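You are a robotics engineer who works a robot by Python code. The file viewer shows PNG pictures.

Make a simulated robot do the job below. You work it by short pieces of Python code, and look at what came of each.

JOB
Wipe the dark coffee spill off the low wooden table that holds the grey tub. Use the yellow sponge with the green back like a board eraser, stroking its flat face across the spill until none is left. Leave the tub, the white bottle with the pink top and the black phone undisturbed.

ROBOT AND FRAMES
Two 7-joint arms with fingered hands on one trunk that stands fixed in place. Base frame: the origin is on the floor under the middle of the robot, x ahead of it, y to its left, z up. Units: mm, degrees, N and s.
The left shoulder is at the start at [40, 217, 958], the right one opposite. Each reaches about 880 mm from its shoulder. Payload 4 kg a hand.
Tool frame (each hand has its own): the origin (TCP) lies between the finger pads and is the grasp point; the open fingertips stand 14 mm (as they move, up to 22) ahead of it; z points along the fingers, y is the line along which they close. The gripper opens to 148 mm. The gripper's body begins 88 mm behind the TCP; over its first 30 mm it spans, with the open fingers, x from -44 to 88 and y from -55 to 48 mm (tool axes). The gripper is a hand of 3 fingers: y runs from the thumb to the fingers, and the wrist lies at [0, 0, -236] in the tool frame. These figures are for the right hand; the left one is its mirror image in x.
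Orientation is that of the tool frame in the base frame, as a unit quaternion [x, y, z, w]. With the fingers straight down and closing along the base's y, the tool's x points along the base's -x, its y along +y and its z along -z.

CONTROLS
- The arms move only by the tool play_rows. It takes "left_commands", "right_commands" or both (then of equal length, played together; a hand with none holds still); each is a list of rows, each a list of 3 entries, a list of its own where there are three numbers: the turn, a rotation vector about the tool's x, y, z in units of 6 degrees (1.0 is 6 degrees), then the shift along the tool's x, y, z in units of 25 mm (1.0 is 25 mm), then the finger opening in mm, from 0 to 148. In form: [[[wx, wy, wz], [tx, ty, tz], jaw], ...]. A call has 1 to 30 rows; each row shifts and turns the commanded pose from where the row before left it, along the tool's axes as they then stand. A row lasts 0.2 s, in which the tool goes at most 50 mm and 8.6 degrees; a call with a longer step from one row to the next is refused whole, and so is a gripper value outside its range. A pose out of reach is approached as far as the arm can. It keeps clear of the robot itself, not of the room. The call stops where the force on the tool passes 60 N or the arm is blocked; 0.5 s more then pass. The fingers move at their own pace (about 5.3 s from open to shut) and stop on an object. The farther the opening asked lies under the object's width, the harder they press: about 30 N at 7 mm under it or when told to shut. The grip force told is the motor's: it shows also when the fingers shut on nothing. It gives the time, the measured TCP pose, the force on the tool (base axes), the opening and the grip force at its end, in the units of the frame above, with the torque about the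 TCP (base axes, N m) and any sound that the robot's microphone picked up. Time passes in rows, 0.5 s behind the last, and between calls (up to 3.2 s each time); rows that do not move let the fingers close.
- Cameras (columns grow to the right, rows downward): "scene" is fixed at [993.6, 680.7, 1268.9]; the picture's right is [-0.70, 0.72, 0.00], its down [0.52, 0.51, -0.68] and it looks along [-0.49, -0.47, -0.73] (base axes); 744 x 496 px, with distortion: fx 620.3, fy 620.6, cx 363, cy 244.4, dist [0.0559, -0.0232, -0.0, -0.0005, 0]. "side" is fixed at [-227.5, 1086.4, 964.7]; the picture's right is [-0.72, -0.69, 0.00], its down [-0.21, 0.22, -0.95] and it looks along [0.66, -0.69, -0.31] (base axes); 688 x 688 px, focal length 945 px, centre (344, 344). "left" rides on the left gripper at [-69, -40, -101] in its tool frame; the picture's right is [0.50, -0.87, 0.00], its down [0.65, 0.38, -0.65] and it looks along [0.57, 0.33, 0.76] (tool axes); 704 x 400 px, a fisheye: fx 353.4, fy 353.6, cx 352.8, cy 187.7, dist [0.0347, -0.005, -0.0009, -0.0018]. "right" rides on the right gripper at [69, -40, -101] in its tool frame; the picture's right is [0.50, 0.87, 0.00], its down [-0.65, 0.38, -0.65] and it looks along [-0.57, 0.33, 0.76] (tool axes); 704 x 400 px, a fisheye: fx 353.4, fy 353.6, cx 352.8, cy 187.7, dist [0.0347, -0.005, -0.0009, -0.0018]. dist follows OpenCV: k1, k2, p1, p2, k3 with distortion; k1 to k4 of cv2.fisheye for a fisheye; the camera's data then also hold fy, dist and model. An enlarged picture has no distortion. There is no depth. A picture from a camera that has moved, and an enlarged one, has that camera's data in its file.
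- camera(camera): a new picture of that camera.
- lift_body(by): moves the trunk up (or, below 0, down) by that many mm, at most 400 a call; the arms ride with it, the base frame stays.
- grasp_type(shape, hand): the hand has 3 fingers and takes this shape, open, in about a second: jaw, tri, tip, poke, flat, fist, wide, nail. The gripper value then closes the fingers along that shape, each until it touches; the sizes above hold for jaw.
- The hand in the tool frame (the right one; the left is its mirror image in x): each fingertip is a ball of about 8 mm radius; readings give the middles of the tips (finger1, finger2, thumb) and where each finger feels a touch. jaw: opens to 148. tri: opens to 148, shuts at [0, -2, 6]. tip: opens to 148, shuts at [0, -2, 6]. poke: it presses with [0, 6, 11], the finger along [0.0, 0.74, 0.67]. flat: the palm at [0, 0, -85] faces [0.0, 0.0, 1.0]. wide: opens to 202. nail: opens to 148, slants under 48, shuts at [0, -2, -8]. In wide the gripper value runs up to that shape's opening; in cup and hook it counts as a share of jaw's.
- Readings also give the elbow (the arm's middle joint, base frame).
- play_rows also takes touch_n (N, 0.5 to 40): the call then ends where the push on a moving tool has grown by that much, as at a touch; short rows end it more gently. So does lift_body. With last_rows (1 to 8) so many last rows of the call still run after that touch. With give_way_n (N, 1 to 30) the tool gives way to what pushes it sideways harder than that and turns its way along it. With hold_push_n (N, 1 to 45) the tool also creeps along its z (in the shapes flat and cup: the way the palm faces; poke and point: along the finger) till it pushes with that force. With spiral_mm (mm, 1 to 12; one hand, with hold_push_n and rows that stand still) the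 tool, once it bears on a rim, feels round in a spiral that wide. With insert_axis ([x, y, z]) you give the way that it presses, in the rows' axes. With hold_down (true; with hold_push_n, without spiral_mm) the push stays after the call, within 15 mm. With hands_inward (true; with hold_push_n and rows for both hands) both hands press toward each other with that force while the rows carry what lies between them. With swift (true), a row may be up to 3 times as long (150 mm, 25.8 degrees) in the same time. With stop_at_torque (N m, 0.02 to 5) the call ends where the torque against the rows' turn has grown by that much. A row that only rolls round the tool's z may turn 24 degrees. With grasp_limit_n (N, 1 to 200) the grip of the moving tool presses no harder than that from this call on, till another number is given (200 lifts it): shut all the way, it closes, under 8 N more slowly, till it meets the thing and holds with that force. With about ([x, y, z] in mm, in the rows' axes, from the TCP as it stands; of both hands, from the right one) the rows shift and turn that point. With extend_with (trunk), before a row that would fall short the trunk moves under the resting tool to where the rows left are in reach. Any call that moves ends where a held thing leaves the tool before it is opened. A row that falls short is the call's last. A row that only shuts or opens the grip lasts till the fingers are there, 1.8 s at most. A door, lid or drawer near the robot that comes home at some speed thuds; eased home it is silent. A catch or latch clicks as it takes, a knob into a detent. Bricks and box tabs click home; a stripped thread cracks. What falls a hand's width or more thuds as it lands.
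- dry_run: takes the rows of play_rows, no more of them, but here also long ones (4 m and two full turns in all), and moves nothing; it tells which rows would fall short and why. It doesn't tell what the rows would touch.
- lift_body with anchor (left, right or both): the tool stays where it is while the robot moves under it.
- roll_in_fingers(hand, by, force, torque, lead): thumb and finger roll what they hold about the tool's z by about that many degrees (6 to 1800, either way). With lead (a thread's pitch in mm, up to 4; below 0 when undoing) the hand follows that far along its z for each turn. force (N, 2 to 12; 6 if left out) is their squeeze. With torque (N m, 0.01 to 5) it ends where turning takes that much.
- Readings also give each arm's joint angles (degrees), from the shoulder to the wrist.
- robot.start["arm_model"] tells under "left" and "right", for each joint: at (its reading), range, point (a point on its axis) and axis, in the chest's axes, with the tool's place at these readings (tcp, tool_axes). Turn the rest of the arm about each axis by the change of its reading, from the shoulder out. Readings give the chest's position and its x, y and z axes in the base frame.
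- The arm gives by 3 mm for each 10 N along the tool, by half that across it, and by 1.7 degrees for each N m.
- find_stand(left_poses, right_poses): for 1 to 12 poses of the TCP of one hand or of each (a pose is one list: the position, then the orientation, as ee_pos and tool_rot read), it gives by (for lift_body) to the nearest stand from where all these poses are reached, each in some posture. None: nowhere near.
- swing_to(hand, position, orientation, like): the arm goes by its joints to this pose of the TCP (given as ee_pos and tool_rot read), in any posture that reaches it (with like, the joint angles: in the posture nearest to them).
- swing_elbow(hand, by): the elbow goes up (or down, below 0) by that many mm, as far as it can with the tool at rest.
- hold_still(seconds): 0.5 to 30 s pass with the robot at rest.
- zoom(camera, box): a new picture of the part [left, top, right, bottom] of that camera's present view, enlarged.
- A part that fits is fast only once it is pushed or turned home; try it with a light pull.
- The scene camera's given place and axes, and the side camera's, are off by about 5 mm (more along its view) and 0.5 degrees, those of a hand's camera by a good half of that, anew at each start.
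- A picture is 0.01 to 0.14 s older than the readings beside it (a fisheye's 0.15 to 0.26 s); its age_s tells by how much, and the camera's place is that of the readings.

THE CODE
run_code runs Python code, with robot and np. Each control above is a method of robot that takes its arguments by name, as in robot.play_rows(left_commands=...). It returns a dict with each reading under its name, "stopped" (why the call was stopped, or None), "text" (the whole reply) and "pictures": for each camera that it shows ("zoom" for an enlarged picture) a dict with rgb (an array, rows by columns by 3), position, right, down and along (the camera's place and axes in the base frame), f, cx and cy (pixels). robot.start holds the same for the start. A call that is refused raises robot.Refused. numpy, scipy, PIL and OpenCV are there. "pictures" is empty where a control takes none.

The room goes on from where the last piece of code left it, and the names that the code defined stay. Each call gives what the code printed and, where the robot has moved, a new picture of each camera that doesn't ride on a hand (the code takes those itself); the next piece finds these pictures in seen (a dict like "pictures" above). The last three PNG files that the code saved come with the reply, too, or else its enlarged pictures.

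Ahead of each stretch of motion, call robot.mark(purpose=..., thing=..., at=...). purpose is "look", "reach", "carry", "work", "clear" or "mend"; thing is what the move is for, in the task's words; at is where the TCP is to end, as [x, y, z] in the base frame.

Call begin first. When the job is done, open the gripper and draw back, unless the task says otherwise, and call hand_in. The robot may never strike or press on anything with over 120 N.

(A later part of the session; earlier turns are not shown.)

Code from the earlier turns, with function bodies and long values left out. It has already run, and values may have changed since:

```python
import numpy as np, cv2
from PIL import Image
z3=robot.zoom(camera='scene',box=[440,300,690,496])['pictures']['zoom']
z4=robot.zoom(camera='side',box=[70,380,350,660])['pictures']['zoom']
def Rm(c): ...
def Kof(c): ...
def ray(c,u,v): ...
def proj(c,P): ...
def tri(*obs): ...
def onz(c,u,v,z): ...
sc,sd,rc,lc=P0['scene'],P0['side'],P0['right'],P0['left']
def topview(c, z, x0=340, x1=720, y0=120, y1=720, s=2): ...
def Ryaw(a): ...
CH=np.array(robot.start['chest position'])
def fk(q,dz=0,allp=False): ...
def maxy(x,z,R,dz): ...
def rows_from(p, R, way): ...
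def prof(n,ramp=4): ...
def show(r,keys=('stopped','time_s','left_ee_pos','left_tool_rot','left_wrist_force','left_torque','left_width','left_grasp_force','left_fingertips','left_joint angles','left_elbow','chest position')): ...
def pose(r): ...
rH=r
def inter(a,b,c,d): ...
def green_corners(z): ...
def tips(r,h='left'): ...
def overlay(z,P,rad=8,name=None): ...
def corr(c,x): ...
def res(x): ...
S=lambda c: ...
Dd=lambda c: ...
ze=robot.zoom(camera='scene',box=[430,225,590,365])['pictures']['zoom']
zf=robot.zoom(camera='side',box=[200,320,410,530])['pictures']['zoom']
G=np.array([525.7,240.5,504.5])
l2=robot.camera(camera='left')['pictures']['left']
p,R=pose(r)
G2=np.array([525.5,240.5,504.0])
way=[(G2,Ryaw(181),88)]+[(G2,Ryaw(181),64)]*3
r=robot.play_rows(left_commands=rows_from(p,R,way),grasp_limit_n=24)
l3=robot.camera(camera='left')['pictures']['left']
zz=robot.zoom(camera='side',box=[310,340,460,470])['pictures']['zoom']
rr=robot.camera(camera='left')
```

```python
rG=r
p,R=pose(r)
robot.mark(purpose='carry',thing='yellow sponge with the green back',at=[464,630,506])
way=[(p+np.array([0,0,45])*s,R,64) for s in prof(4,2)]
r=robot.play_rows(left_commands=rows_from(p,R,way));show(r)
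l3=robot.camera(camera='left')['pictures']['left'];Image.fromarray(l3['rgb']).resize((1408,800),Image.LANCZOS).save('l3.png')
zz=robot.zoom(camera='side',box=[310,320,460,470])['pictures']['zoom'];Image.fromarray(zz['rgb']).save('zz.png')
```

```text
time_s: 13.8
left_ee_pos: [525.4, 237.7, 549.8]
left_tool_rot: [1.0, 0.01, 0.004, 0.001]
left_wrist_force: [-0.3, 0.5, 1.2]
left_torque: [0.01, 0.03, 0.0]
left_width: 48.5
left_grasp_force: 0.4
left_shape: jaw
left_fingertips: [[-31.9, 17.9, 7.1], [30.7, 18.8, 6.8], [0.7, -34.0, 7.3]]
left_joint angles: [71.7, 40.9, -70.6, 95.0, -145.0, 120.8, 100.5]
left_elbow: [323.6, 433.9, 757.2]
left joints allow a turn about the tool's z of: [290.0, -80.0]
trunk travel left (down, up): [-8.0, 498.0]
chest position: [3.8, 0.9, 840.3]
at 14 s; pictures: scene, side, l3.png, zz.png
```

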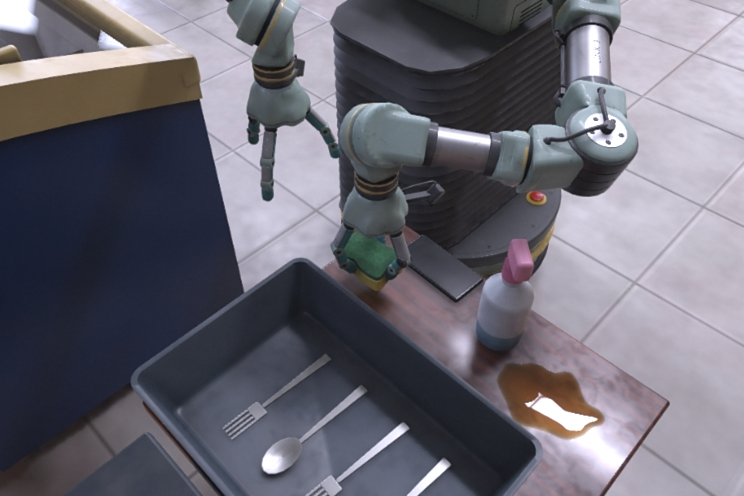

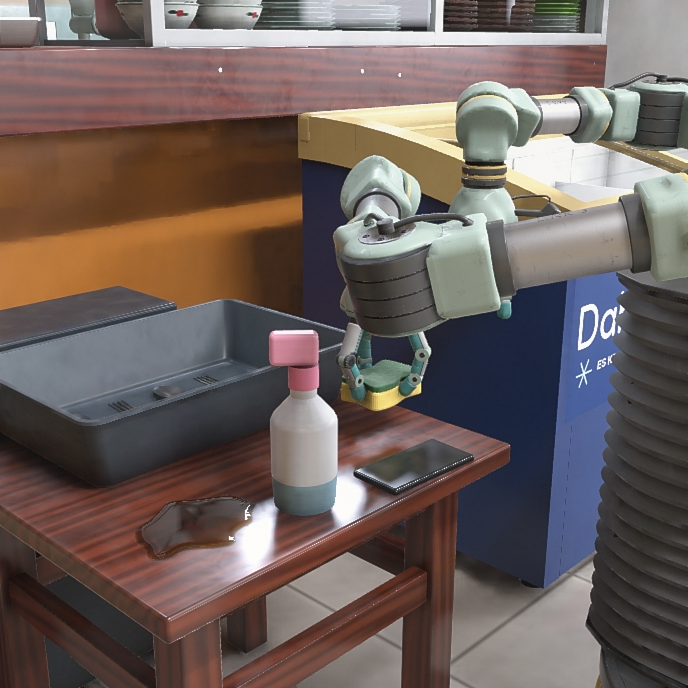

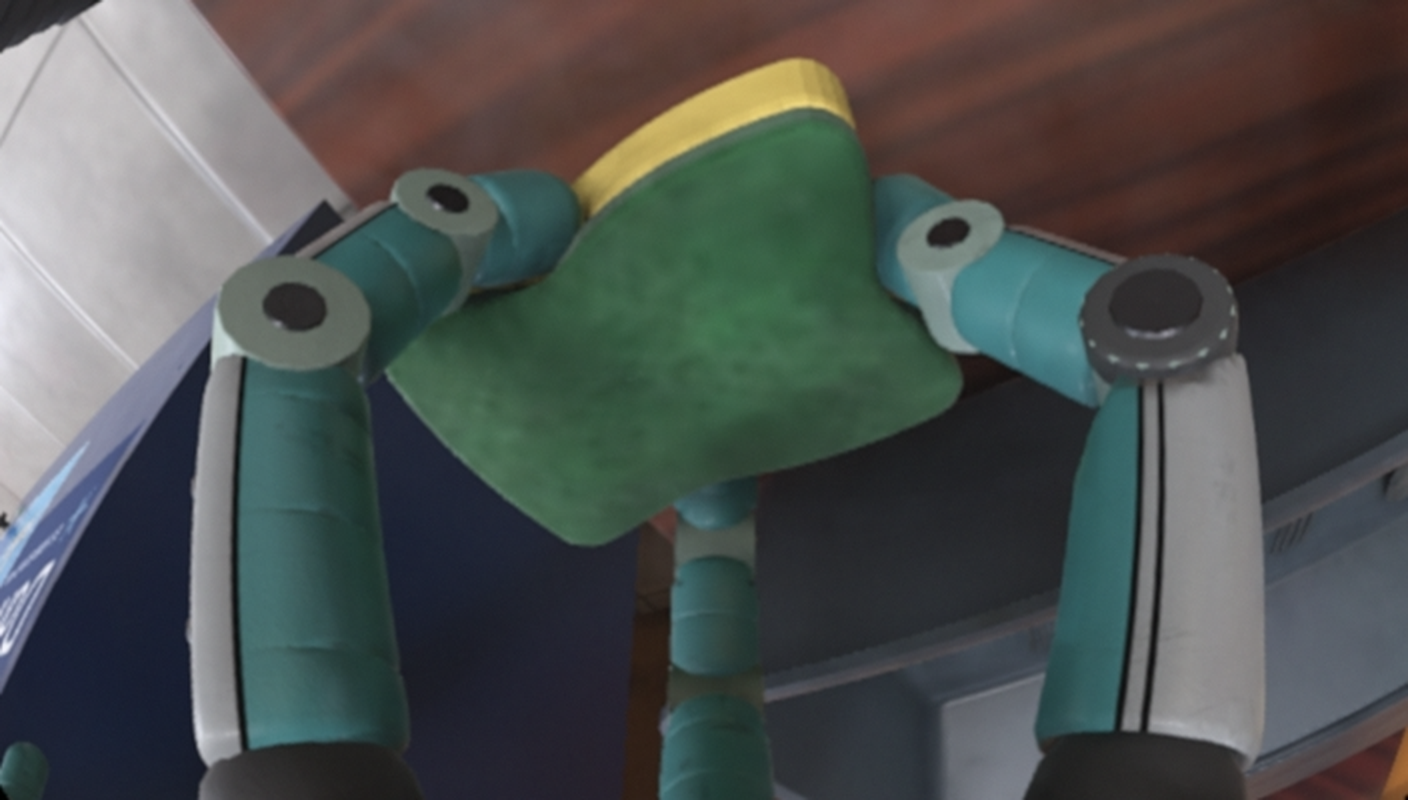

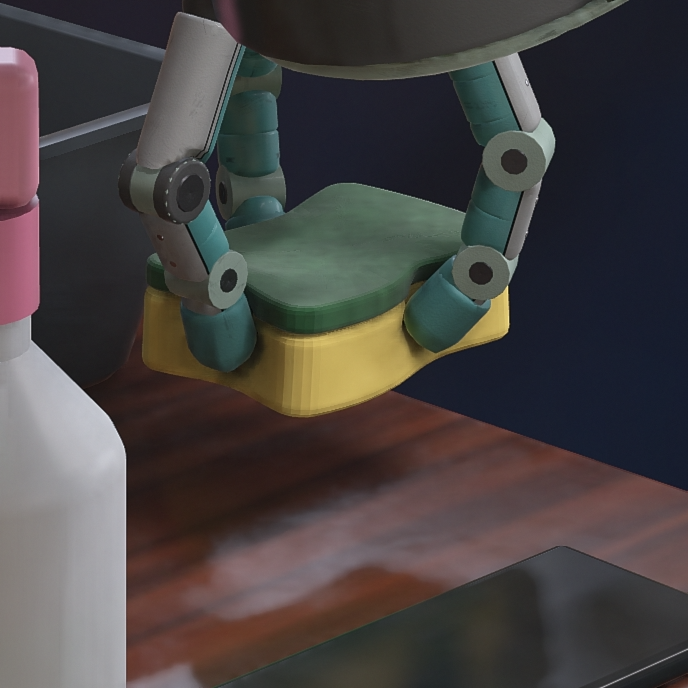

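```python
p,R=pose(r)
way=[(p+np.array([0,0,20])*s,R,42) for s in prof(5,2)]
r=robot.play_rows(left_commands=rows_from(p,R,way),grasp_limit_n=12);show(r)
l3=robot.camera(camera='left')['pictures']['left'];Image.fromarray(l3['rgb']).resize((1408,800),Image.LANCZOS).save('l3.png')
zz=robot.zoom(camera='side',box=[310,300,460,450])['pictures']['zoom'];Image.fromarray(zz['rgb']).save('zz.png')
```

```text
time_s: 15.4
left_ee_pos: [524.6, 239.7, 570.3]
left_tool_rot: [1.0, 0.01, 0.004, 0.001]
left_wrist_force: [0.2, -0.1, -0.8]
left_torque: [0.01, 0.02, -0.03]
left_width: 43.3
left_grasp_force: 4.4
left_shape: jaw
left_fingertips: [[-27.6, 15.6, 6.6], [27.8, 16.7, 7.5], [0.1, -29.8, 6.8]]
left_joint angles: [74.2, 41.1, -70.9, 95.4, -144.2, 122.9, 99.8]
left_elbow: [324.7, 434.8, 769.0]
left joints allow a turn about the tool's z of: [290.0, -80.0]
trunk travel left (down, up): [-8.0, 498.0]
chest position: [3.8, 0.9, 840.3]
at 15 s; pictures: scene, side, l3.png, zz.png
```

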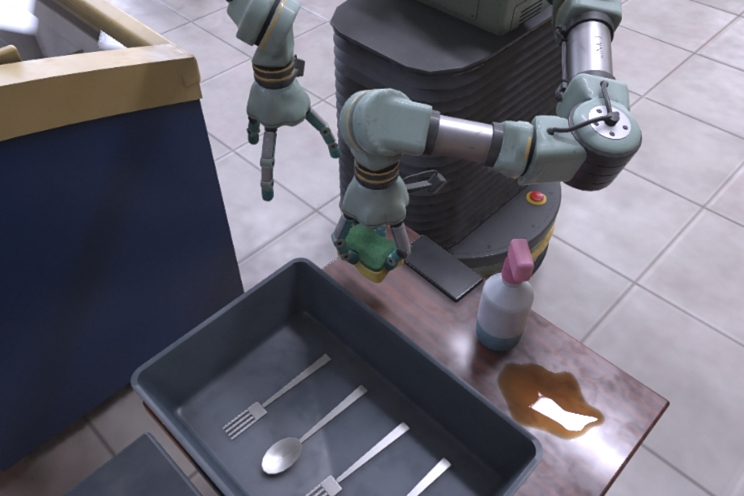

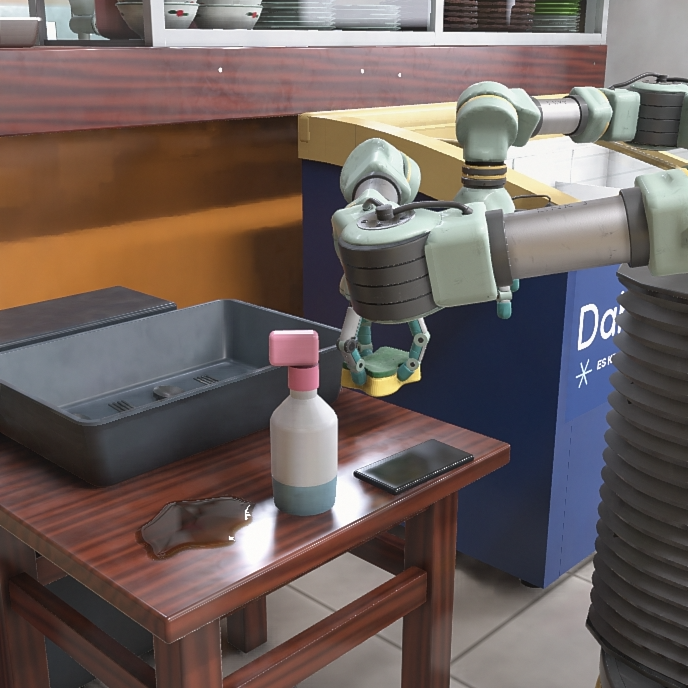

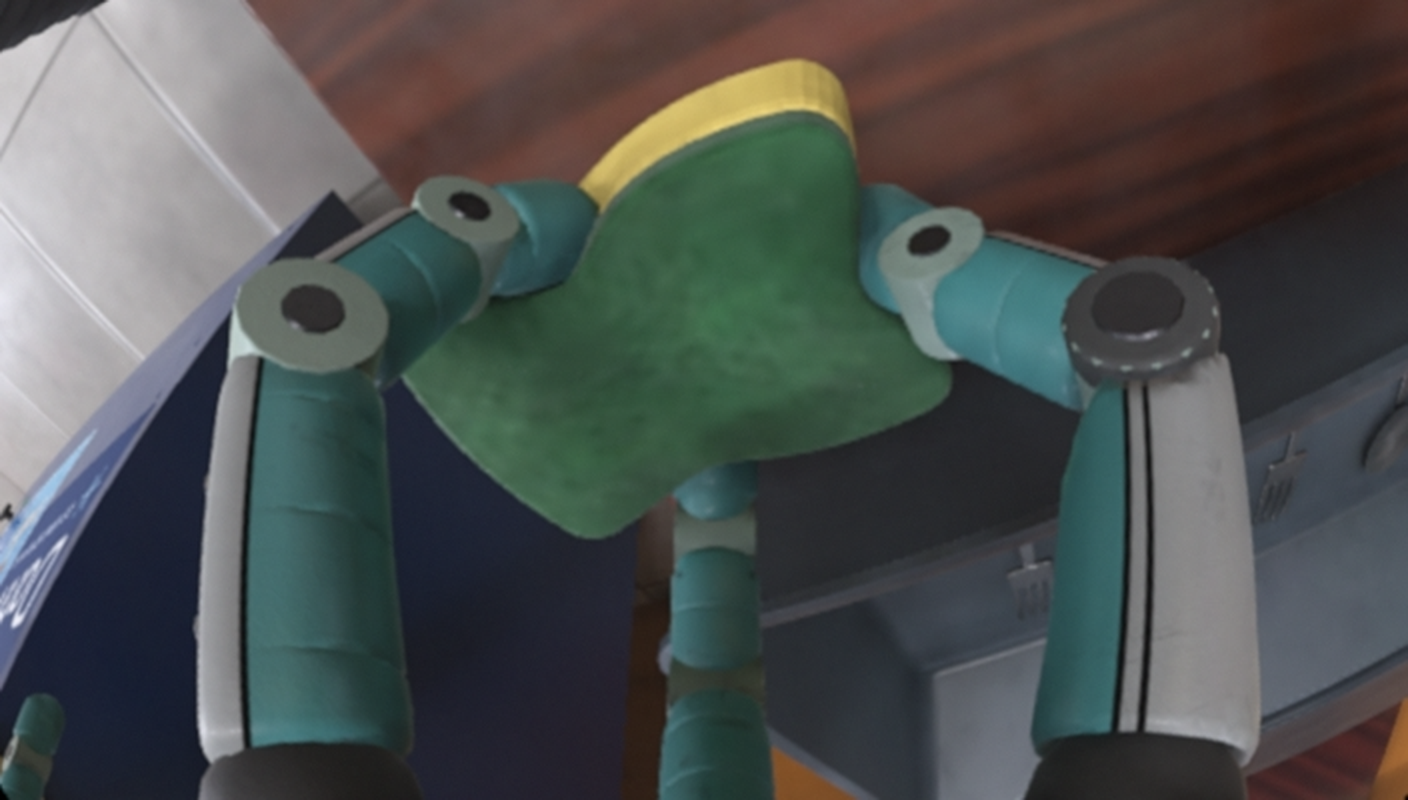

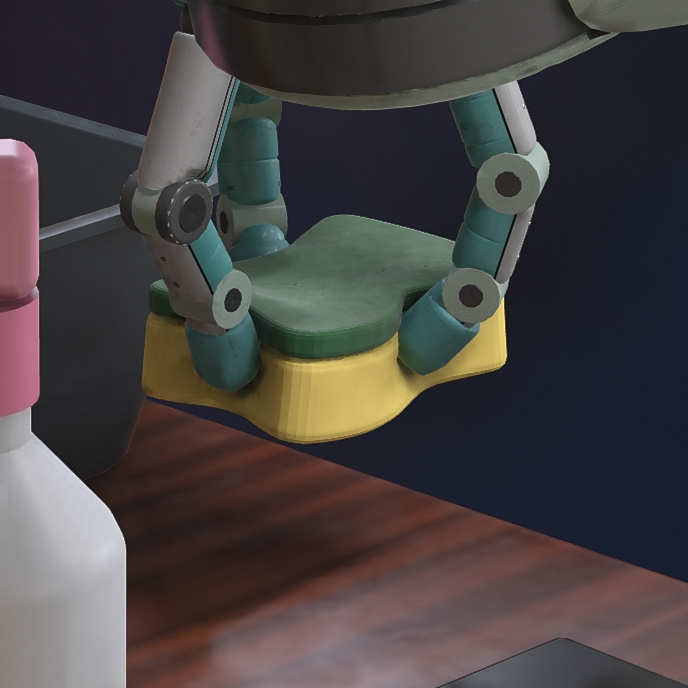

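```python
from scipy.ndimage import gaussian_filter1d
def smooth_path(pts,n,sig=20,ramp=3):
    pts=np.array(pts,float);d=np.r_[0,np.cumsum(np.linalg.norm(np.diff(pts,axis=0),axis=1))]
    s=np.linspace(0,d[-1],int(d[-1])+1);P=np.stack([np.interp(s,d,pts[:,k]) for k in range(pts.shape[1])],1)
    pad=int(4*sig)+1;P=np.vstack([np.repeat(P[:1],pad,0),P,np.repeat(P[-1:],pad,0)]);P=gaussian_filter1d(P,sig,axis=0,mode='nearest')
    d=np.r_[0,np.cumsum(np.linalg.norm(np.diff(P,axis=0),axis=1))];u=prof(n,ramp)*d[-1]
    return np.stack([np.interp(u,d,P[:,k]) for k in range(pts.shape[1])],1)
p,R=pose(r);RG=pose(rG)[1];JAW=38
P=smooth_path([p,[525,250,690],[518,330,735],[478,560,735],[464,628,670],[464,628,520]],20,25)
print(P.round(),np.linalg.norm(np.diff(P,axis=0),axis=1).max())
rows=rows_from(p,R,[(q,RG,JAW) for q in P]);d=robot.dry_run(left_commands=rows);print(d['text'])
robot.mark(purpose='carry',thing='yellow sponge with the green back',at=[464,628,520])
r=robot.play_rows(left_commands=rows);show(r)
def look(box=(90,400,350,620)):
    global lk,zz
    lk=robot.camera(camera='left')['pictures']['left'];Image.fromarray(lk['rgb']).resize((1408,800),Image.LANCZOS).save('l3.png')
    zz=robot.zoom(camera='side',box=list(box))['pictures']['zoom'];Image.fromarray(zz['rgb']).save('zz.png')
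look()
```

```text
[[525. 241. 583.]
 [525. 243. 608.]
 [525. 246. 645.]
 [524. 256. 681.]
 [522. 282. 707.]
 [519. 315. 724.]
 [514. 350. 734.]
 [508. 387. 735.]
 [502. 424. 735.]
 [495. 461. 735.]
 [489. 498. 735.]
 [482. 535. 734.]
 [476. 569. 722.]
 [470. 598. 698.]
 [466. 620. 669.]
 [464. 627. 632.]
 [464. 628. 595.]
 [464. 628. 557.]
 [464. 628. 532.]
 [464. 628. 520.]] 37.43770496097708
every row is in reach
left fingertips at the last pose, as now bent (base frame): [[438.0, 612.0, 515.0], [494.0, 613.0, 515.0], [465.0, 659.0, 515.0]]
time_s: 20.1
left_ee_pos: [465.1, 627.4, 520.8]
left_tool_rot: [1.0, 0.009, 0.002, -0.002]
left_wrist_force: [-0.2, -0.1, 0.7]
left_torque: [0.04, 0.0, 0.0]
left_width: 39.8
left_grasp_force: 6.6
left_shape: jaw
left_fingertips: [[-26.2, 15.3, 6.9], [27.8, 16.7, 7.5], [0.3, -28.7, 7.2]]
left_joint angles: [74.5, 68.8, -81.8, 58.9, -121.4, 97.3, 51.4]
left_elbow: [197.3, 545.3, 800.3]
left joints allow a turn about the tool's z of: [220.0, -140.0]
trunk travel left (down, up): [-8.0, 498.0]
chest position: [3.0, 2.8, 840.1]
at 20 s; pictures: scene, side, l3.png, zz.png
```

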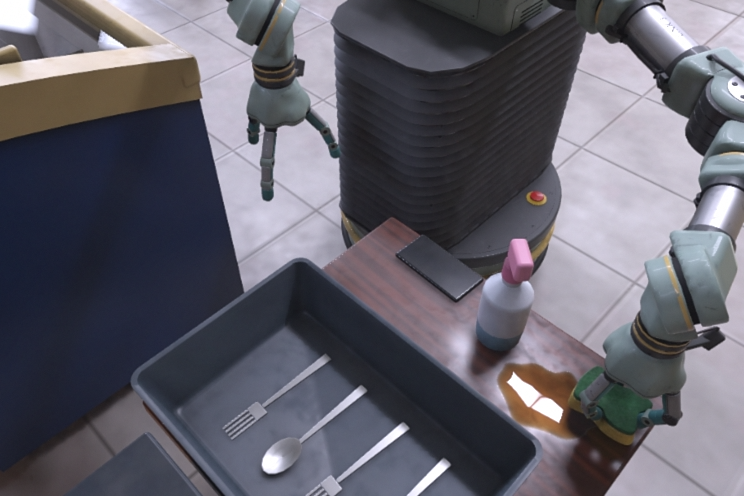

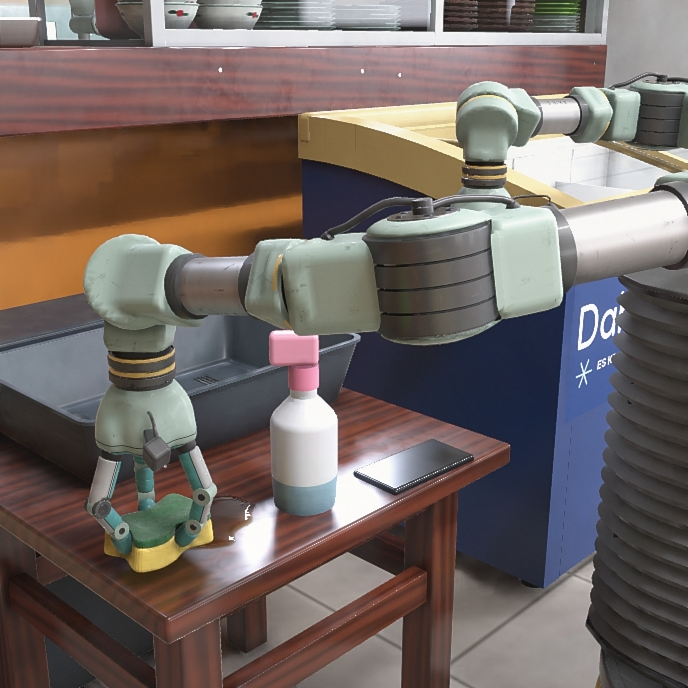

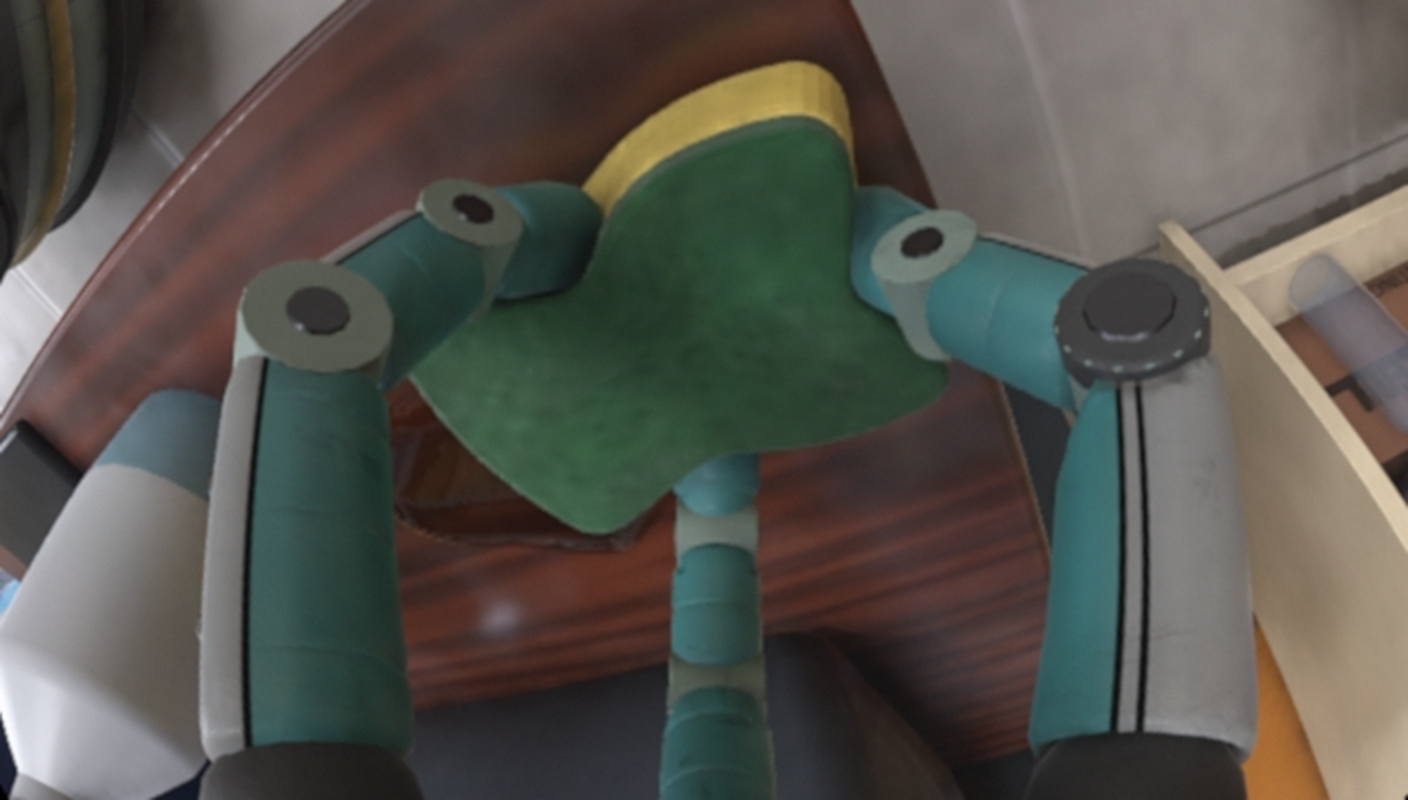

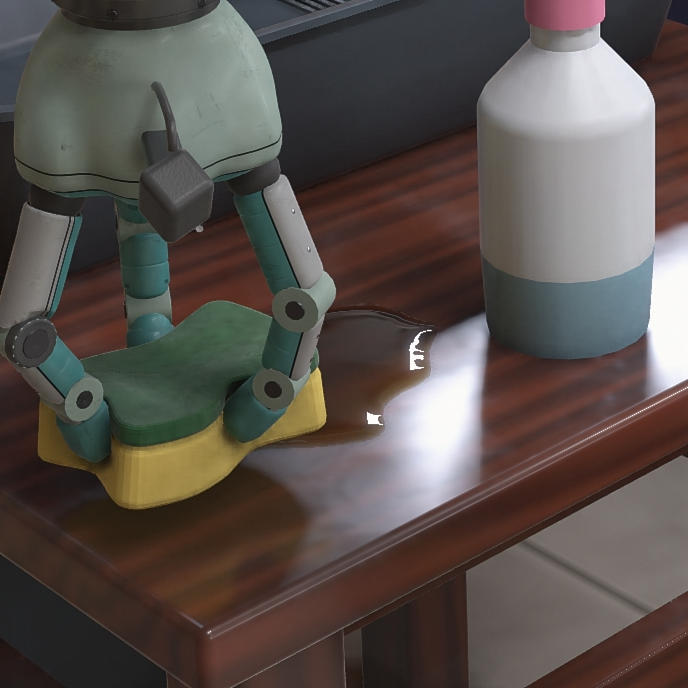

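```python
p,R=pose(r)
robot.mark(purpose='work',thing='coffee spill, with the yellow sponge',at=[464,628,502])
way=[(np.array([p[0],p[1],z]),RG,JAW) for z in (516,511,507,505,503,501.5)]
r=robot.play_rows(left_commands=rows_from(p,R,way),touch_n=4);show(r)
look()
```

```text
time_s: 22.4
left_ee_pos: [466.2, 627.2, 504.0]
left_tool_rot: [1.0, 0.014, 0.005, 0.003]
left_wrist_force: [0.1, 0.1, 2.4]
left_torque: [0.0, 0.04, -0.02]
left_width: 40.2
left_grasp_force: 3.4
left_shape: jaw
left_fingertips: [[-26.2, 14.1, 7.0], [25.9, 15.0, 5.9], [0.7, -28.9, 6.0]]
left_joint angles: [71.8, 67.8, -81.0, 56.9, -119.5, 94.5, 51.7]
left_elbow: [199.2, 542.3, 794.1]
left joints allow a turn about the tool's z of: [220.0, -120.0]
trunk travel left (down, up): [-10.0, 495.0]
chest position: [2.9, 2.6, 840.1]
stopped in row 6 (left hand): the force on the tool changed by as much as was asked; the commanded pose now lies on the row's line, as far along as the tool got
at 22 s; pictures: scene, side, l3.png, zz.png
```

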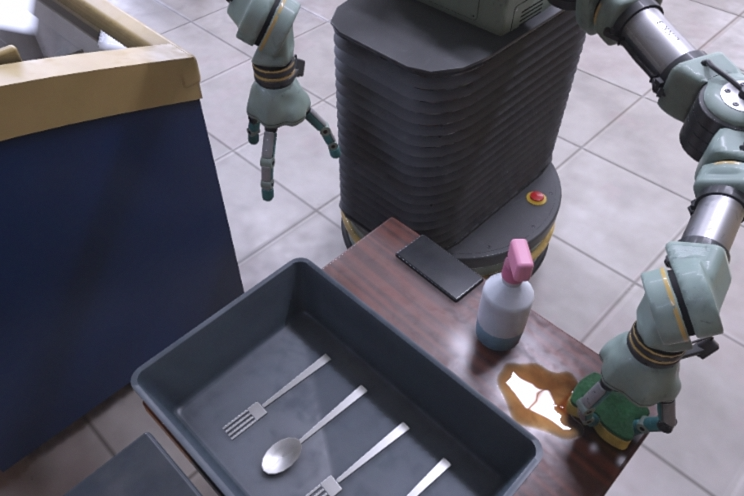

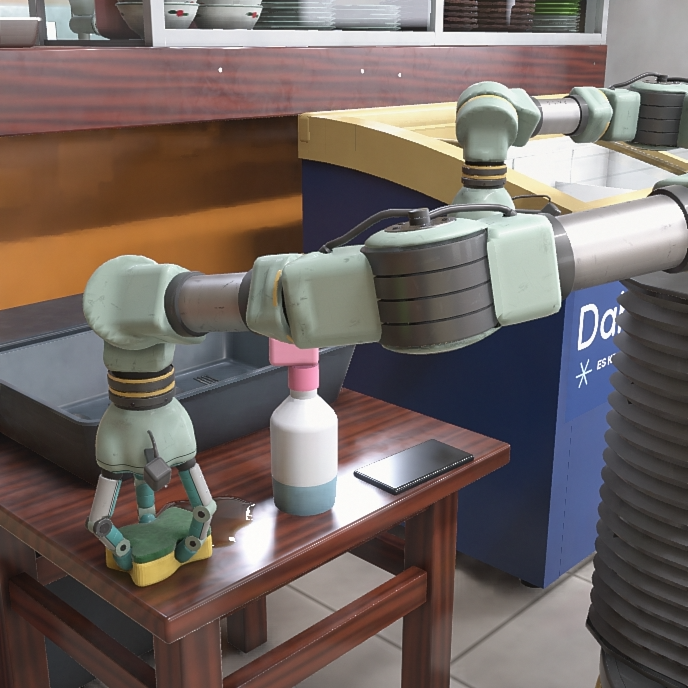

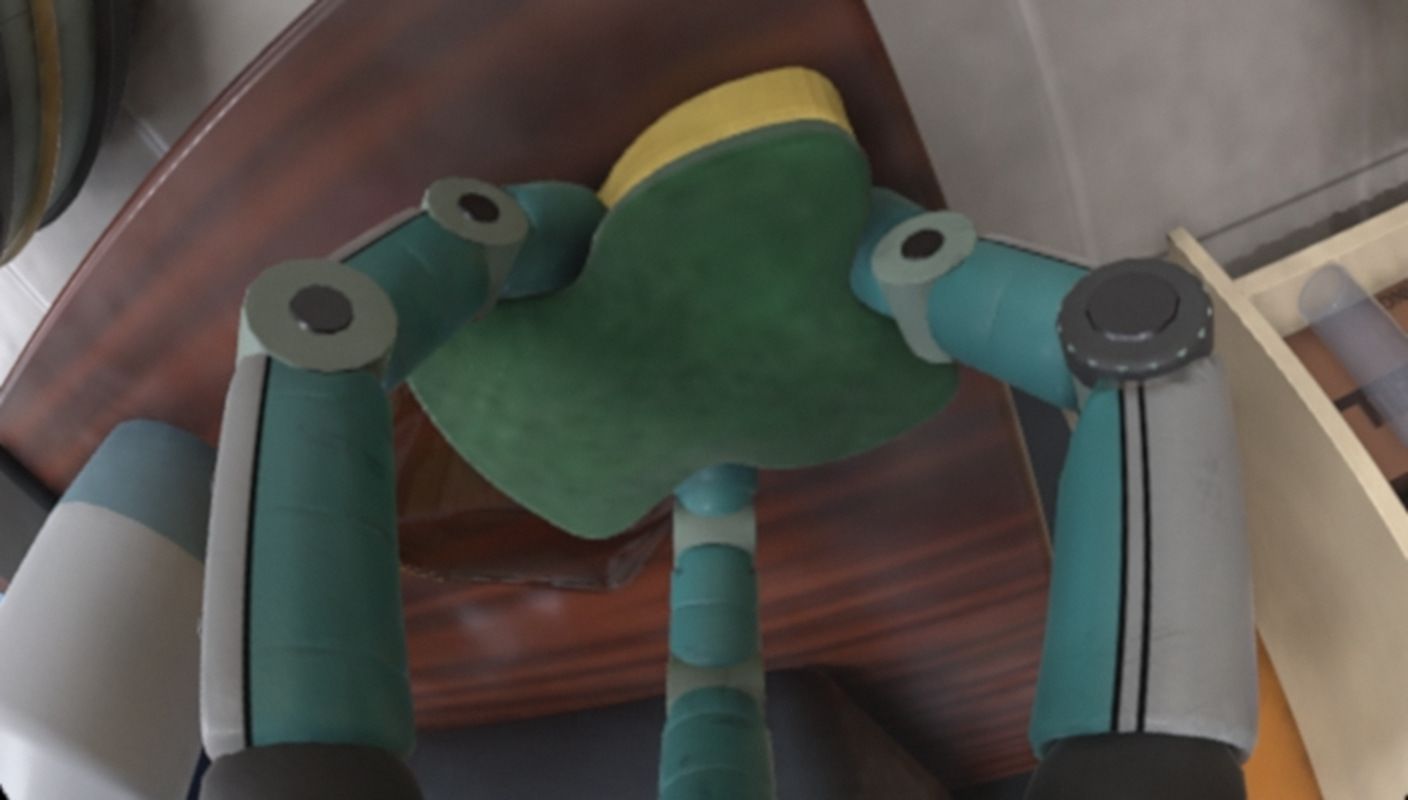

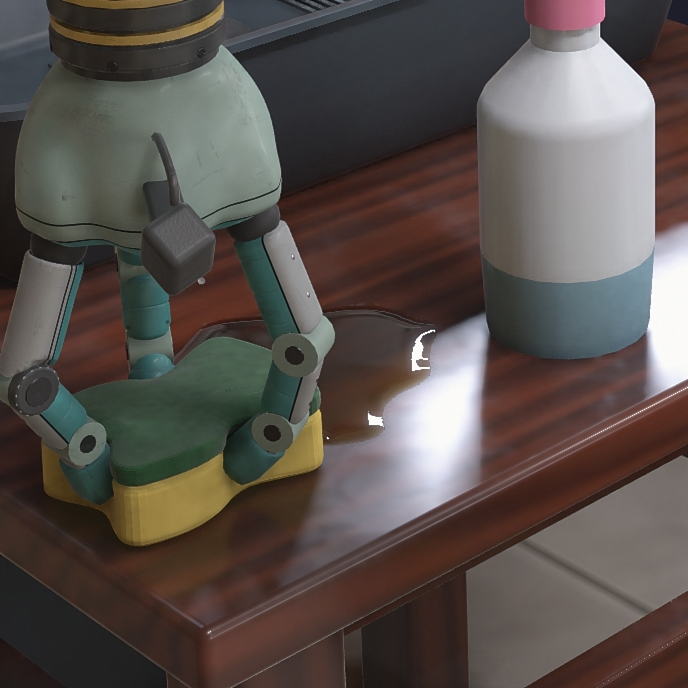

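```python
JAW=33
def wipe(r,pts,step=11,push=4,sig=5):
    p,R=pose(r)
    pts=[p]+[[x,y,p[2]] for x,y in pts];L=np.linalg.norm(np.diff(np.array(pts),axis=0),axis=1).sum()
    n=int(np.ceil(L/step))+1;assert n<=30,n
    P=smooth_path(pts,n,sig,2)
    robot.mark(purpose='work',thing='coffee spill, with the yellow sponge',at=P[-1].round().tolist())
    kw={'hold_push_n':push} if push else {}
    return robot.play_rows(left_commands=rows_from(p,RG,[(q,RG,JAW) for q in P]),**kw)
r=wipe(r,[(462,600),(462,548)]);show(r);look()
```

```text
time_s: 24.8
left_ee_pos: [461.4, 550.1, 501.5]
left_tool_rot: [1.0, 0.014, 0.005, 0.0]
left_wrist_force: [0.3, 2.5, 2.9]
left_torque: [0.01, 0.0, -0.02]
left_width: 37.5
left_grasp_force: 12.2
left_shape: jaw
left_fingertips: [[-21.1, 10.7, 5.2], [21.3, 11.2, 5.5], [0.4, -24.4, 4.8]]
left_joint angles: [69.5, 70.7, -79.9, 77.8, -123.0, 94.2, 70.4]
left_elbow: [181.5, 549.2, 794.0]
left joints allow a turn about the tool's z of: [240.0, -110.0]
trunk travel left (down, up): [-10.0, 495.0]
chest position: [2.8, 2.6, 840.1]
at 25 s; pictures: scene, side, l3.png, zz.png
```

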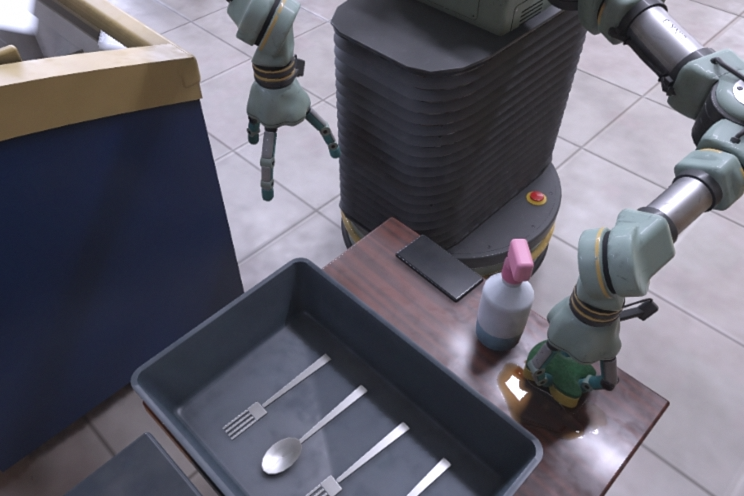

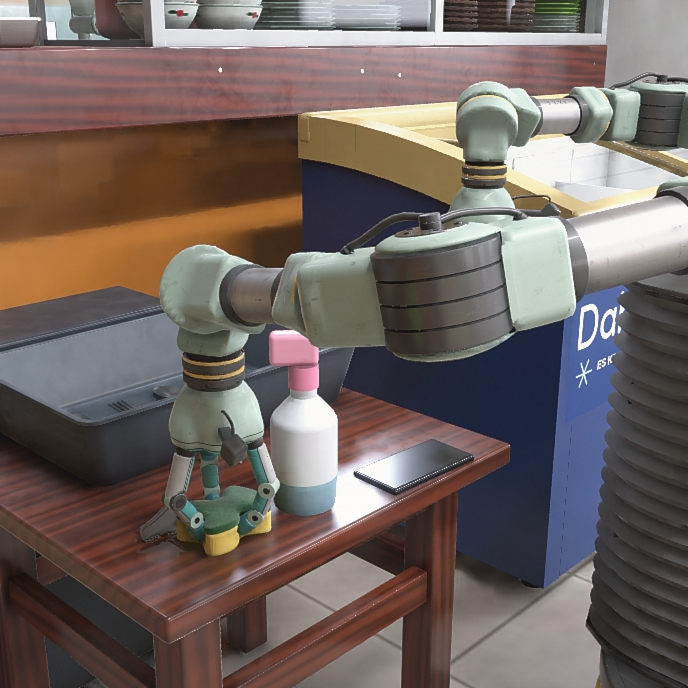

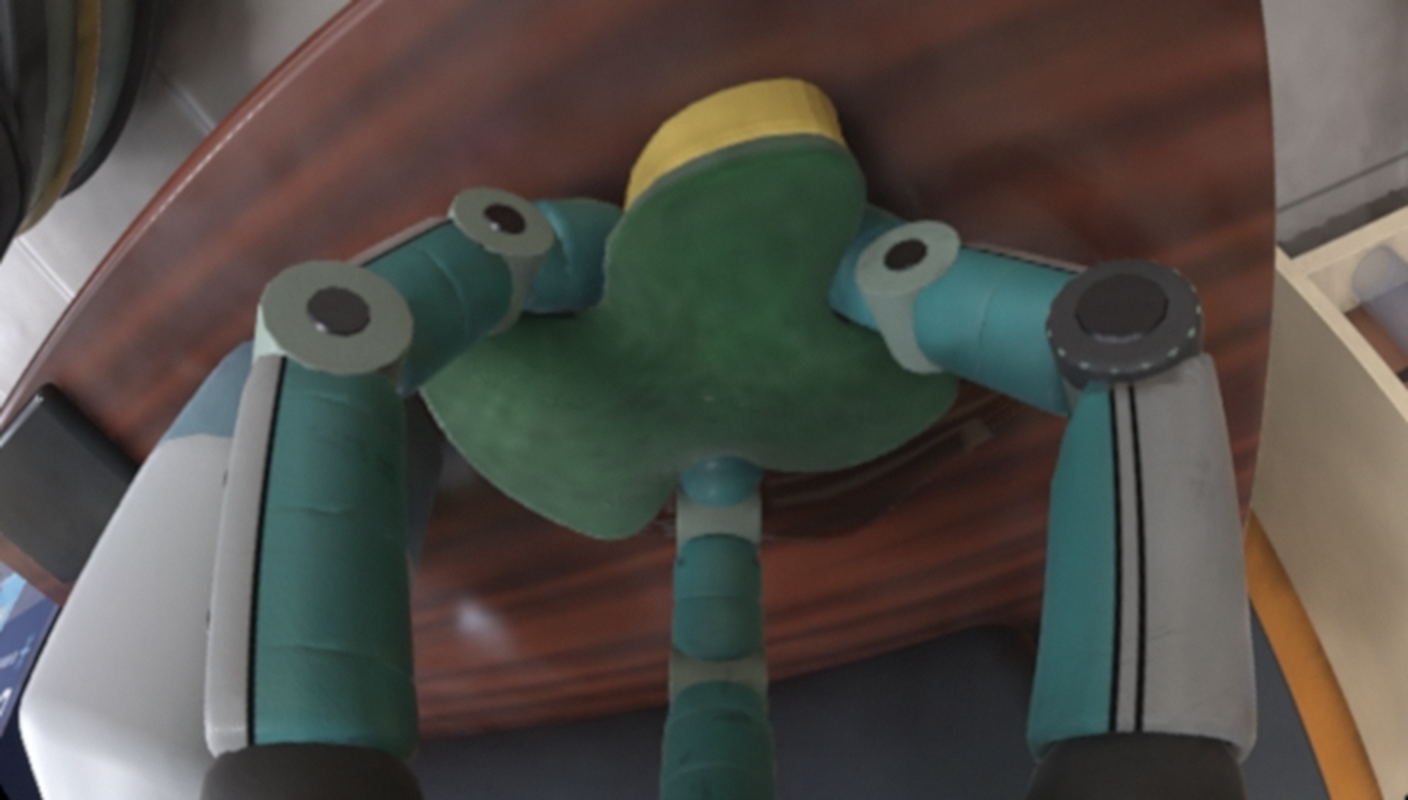

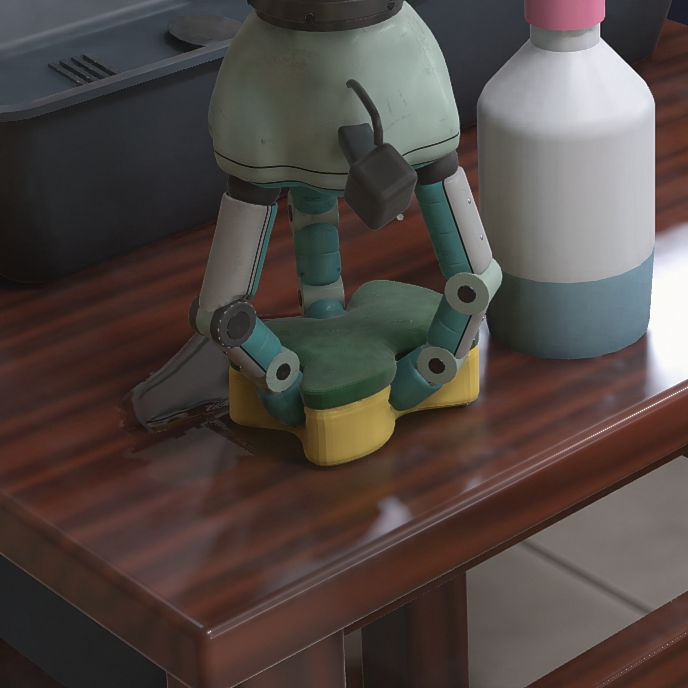

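```python
p,R=pose(r)
for uv in ((479,400),(325,465),(231,421)): print(uv,onz(Dd(zz),*uv,479.7)-p)
for uv in ((610,538),(415,380),(958,390),(835,140),(500,490)): print(uv,onz(lk,uv[0]/2,uv[1]/2,510)-p)
def look2():
    global zs
    zs=robot.zoom(camera='scene',box=[460,320,660,470])['pictures']['zoom'];Image.fromarray(zs['rgb']).resize((1116,int(zs['rgb'].shape[0]*1.5)),Image.LANCZOS).save('zs.png')
look2()
print(fk(np.array(r['left_joint angles']),r['chest position'][2]-CH[2],True).round())
```

```text
(479, 400) [-29.4 -45.1 -21.8]
(325, 465) [-24.7  27.5 -21.8]
(231, 421) [ 27.   32.2 -21.8]
(610, 538) [ 34.4 -43.3   8.5]
(415, 380) [-22.9 -49.1   8.5]
(958, 390) [27.2 38.2  8.5]
(835, 140) [-28.4  35.5   8.5]
(500, 490) [  9.4 -54.9   8.5]
[[ 40. 146. 841.]
 [ 40. 217. 841.]
 [ 74. 320. 828.]
 [181. 551. 794.]
 [271. 571. 775.]
 [455. 548. 741.]
 [456. 548. 686.]
 [458. 548. 505.]]
at 25 s; pictures: zs.png
```

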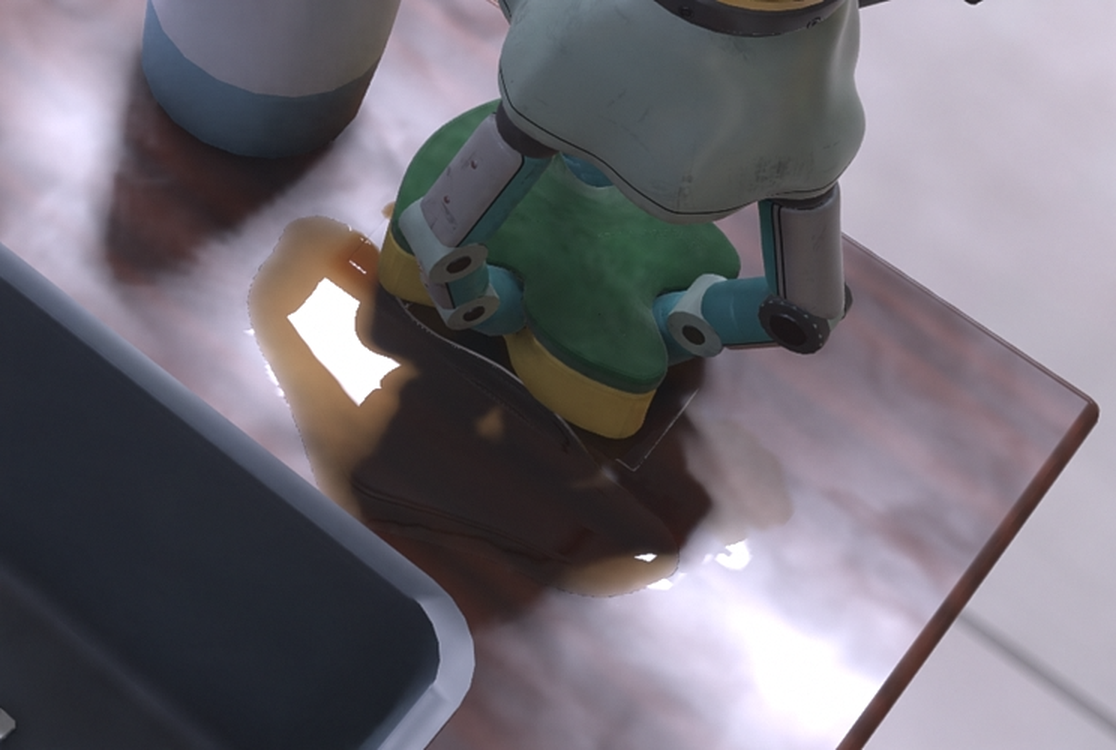

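```python
print('film corner',onz(S(zs),630/1.5,468/1.5,480)-p,'drop',onz(S(zs),387/1.5,210/1.5,480))
B=np.array([455.5,433.5])
def clear(pts):
    P=smooth_path([[x,y,0] for x,y in pts],200,5,1)[:,:2];o=[]
    for q in P:
        c=np.clip(B,q+[-32,-56],q+[32,40])
        o.append((np.linalg.norm(c-B)-34.5,np.linalg.norm(q+[-45,-26]-B)-35-14,np.linalg.norm(q-[476,454])-15-50,610-q[0]-59,np.hypot(q[0]-40,q[1]-217)))
    o=np.array(o);print('gap sponge, knuckle, palm, tub',o[:,:4].min(0).round(),'reach',o[:,4].max().round())
pts=[(464,537),(492,534),(516,520),(539,517),(539,588),(506,620),(500,615),(502,560)]
clear([p[:2]]+pts)
r=wipe(r,pts,step=10,push=4.5);show(r);look();look2()
```

```text
film corner [ 29.7  38.4 -21.5] drop [468.8 493.  480. ]
gap sponge, knuckle, palm, tub [ 6. 14. 12. 12.] reach 621.0
time_s: 31.3
left_ee_pos: [502.2, 560.1, 499.6]
left_tool_rot: [1.0, 0.014, 0.005, -0.001]
left_wrist_force: [-1.0, 3.5, 5.2]
left_torque: [0.0, 0.0, 0.01]
left_width: 36.8
left_grasp_force: 11.7
left_shape: jaw
left_fingertips: [[-19.4, 11.6, 4.1], [21.3, 11.2, 5.5], [-0.5, -23.8, 5.2]]
left_joint angles: [71.8, 63.4, -80.2, 64.0, -123.4, 95.6, 63.1]
left_elbow: [222.8, 530.9, 786.5]
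left joints allow a turn about the tool's z of: [240.0, -130.0]
trunk travel left (down, up): [-10.0, 495.0]
chest position: [2.8, 2.4, 840.1]
at 31 s; pictures: scene, side, l3.png, zz.png, zs.png
```

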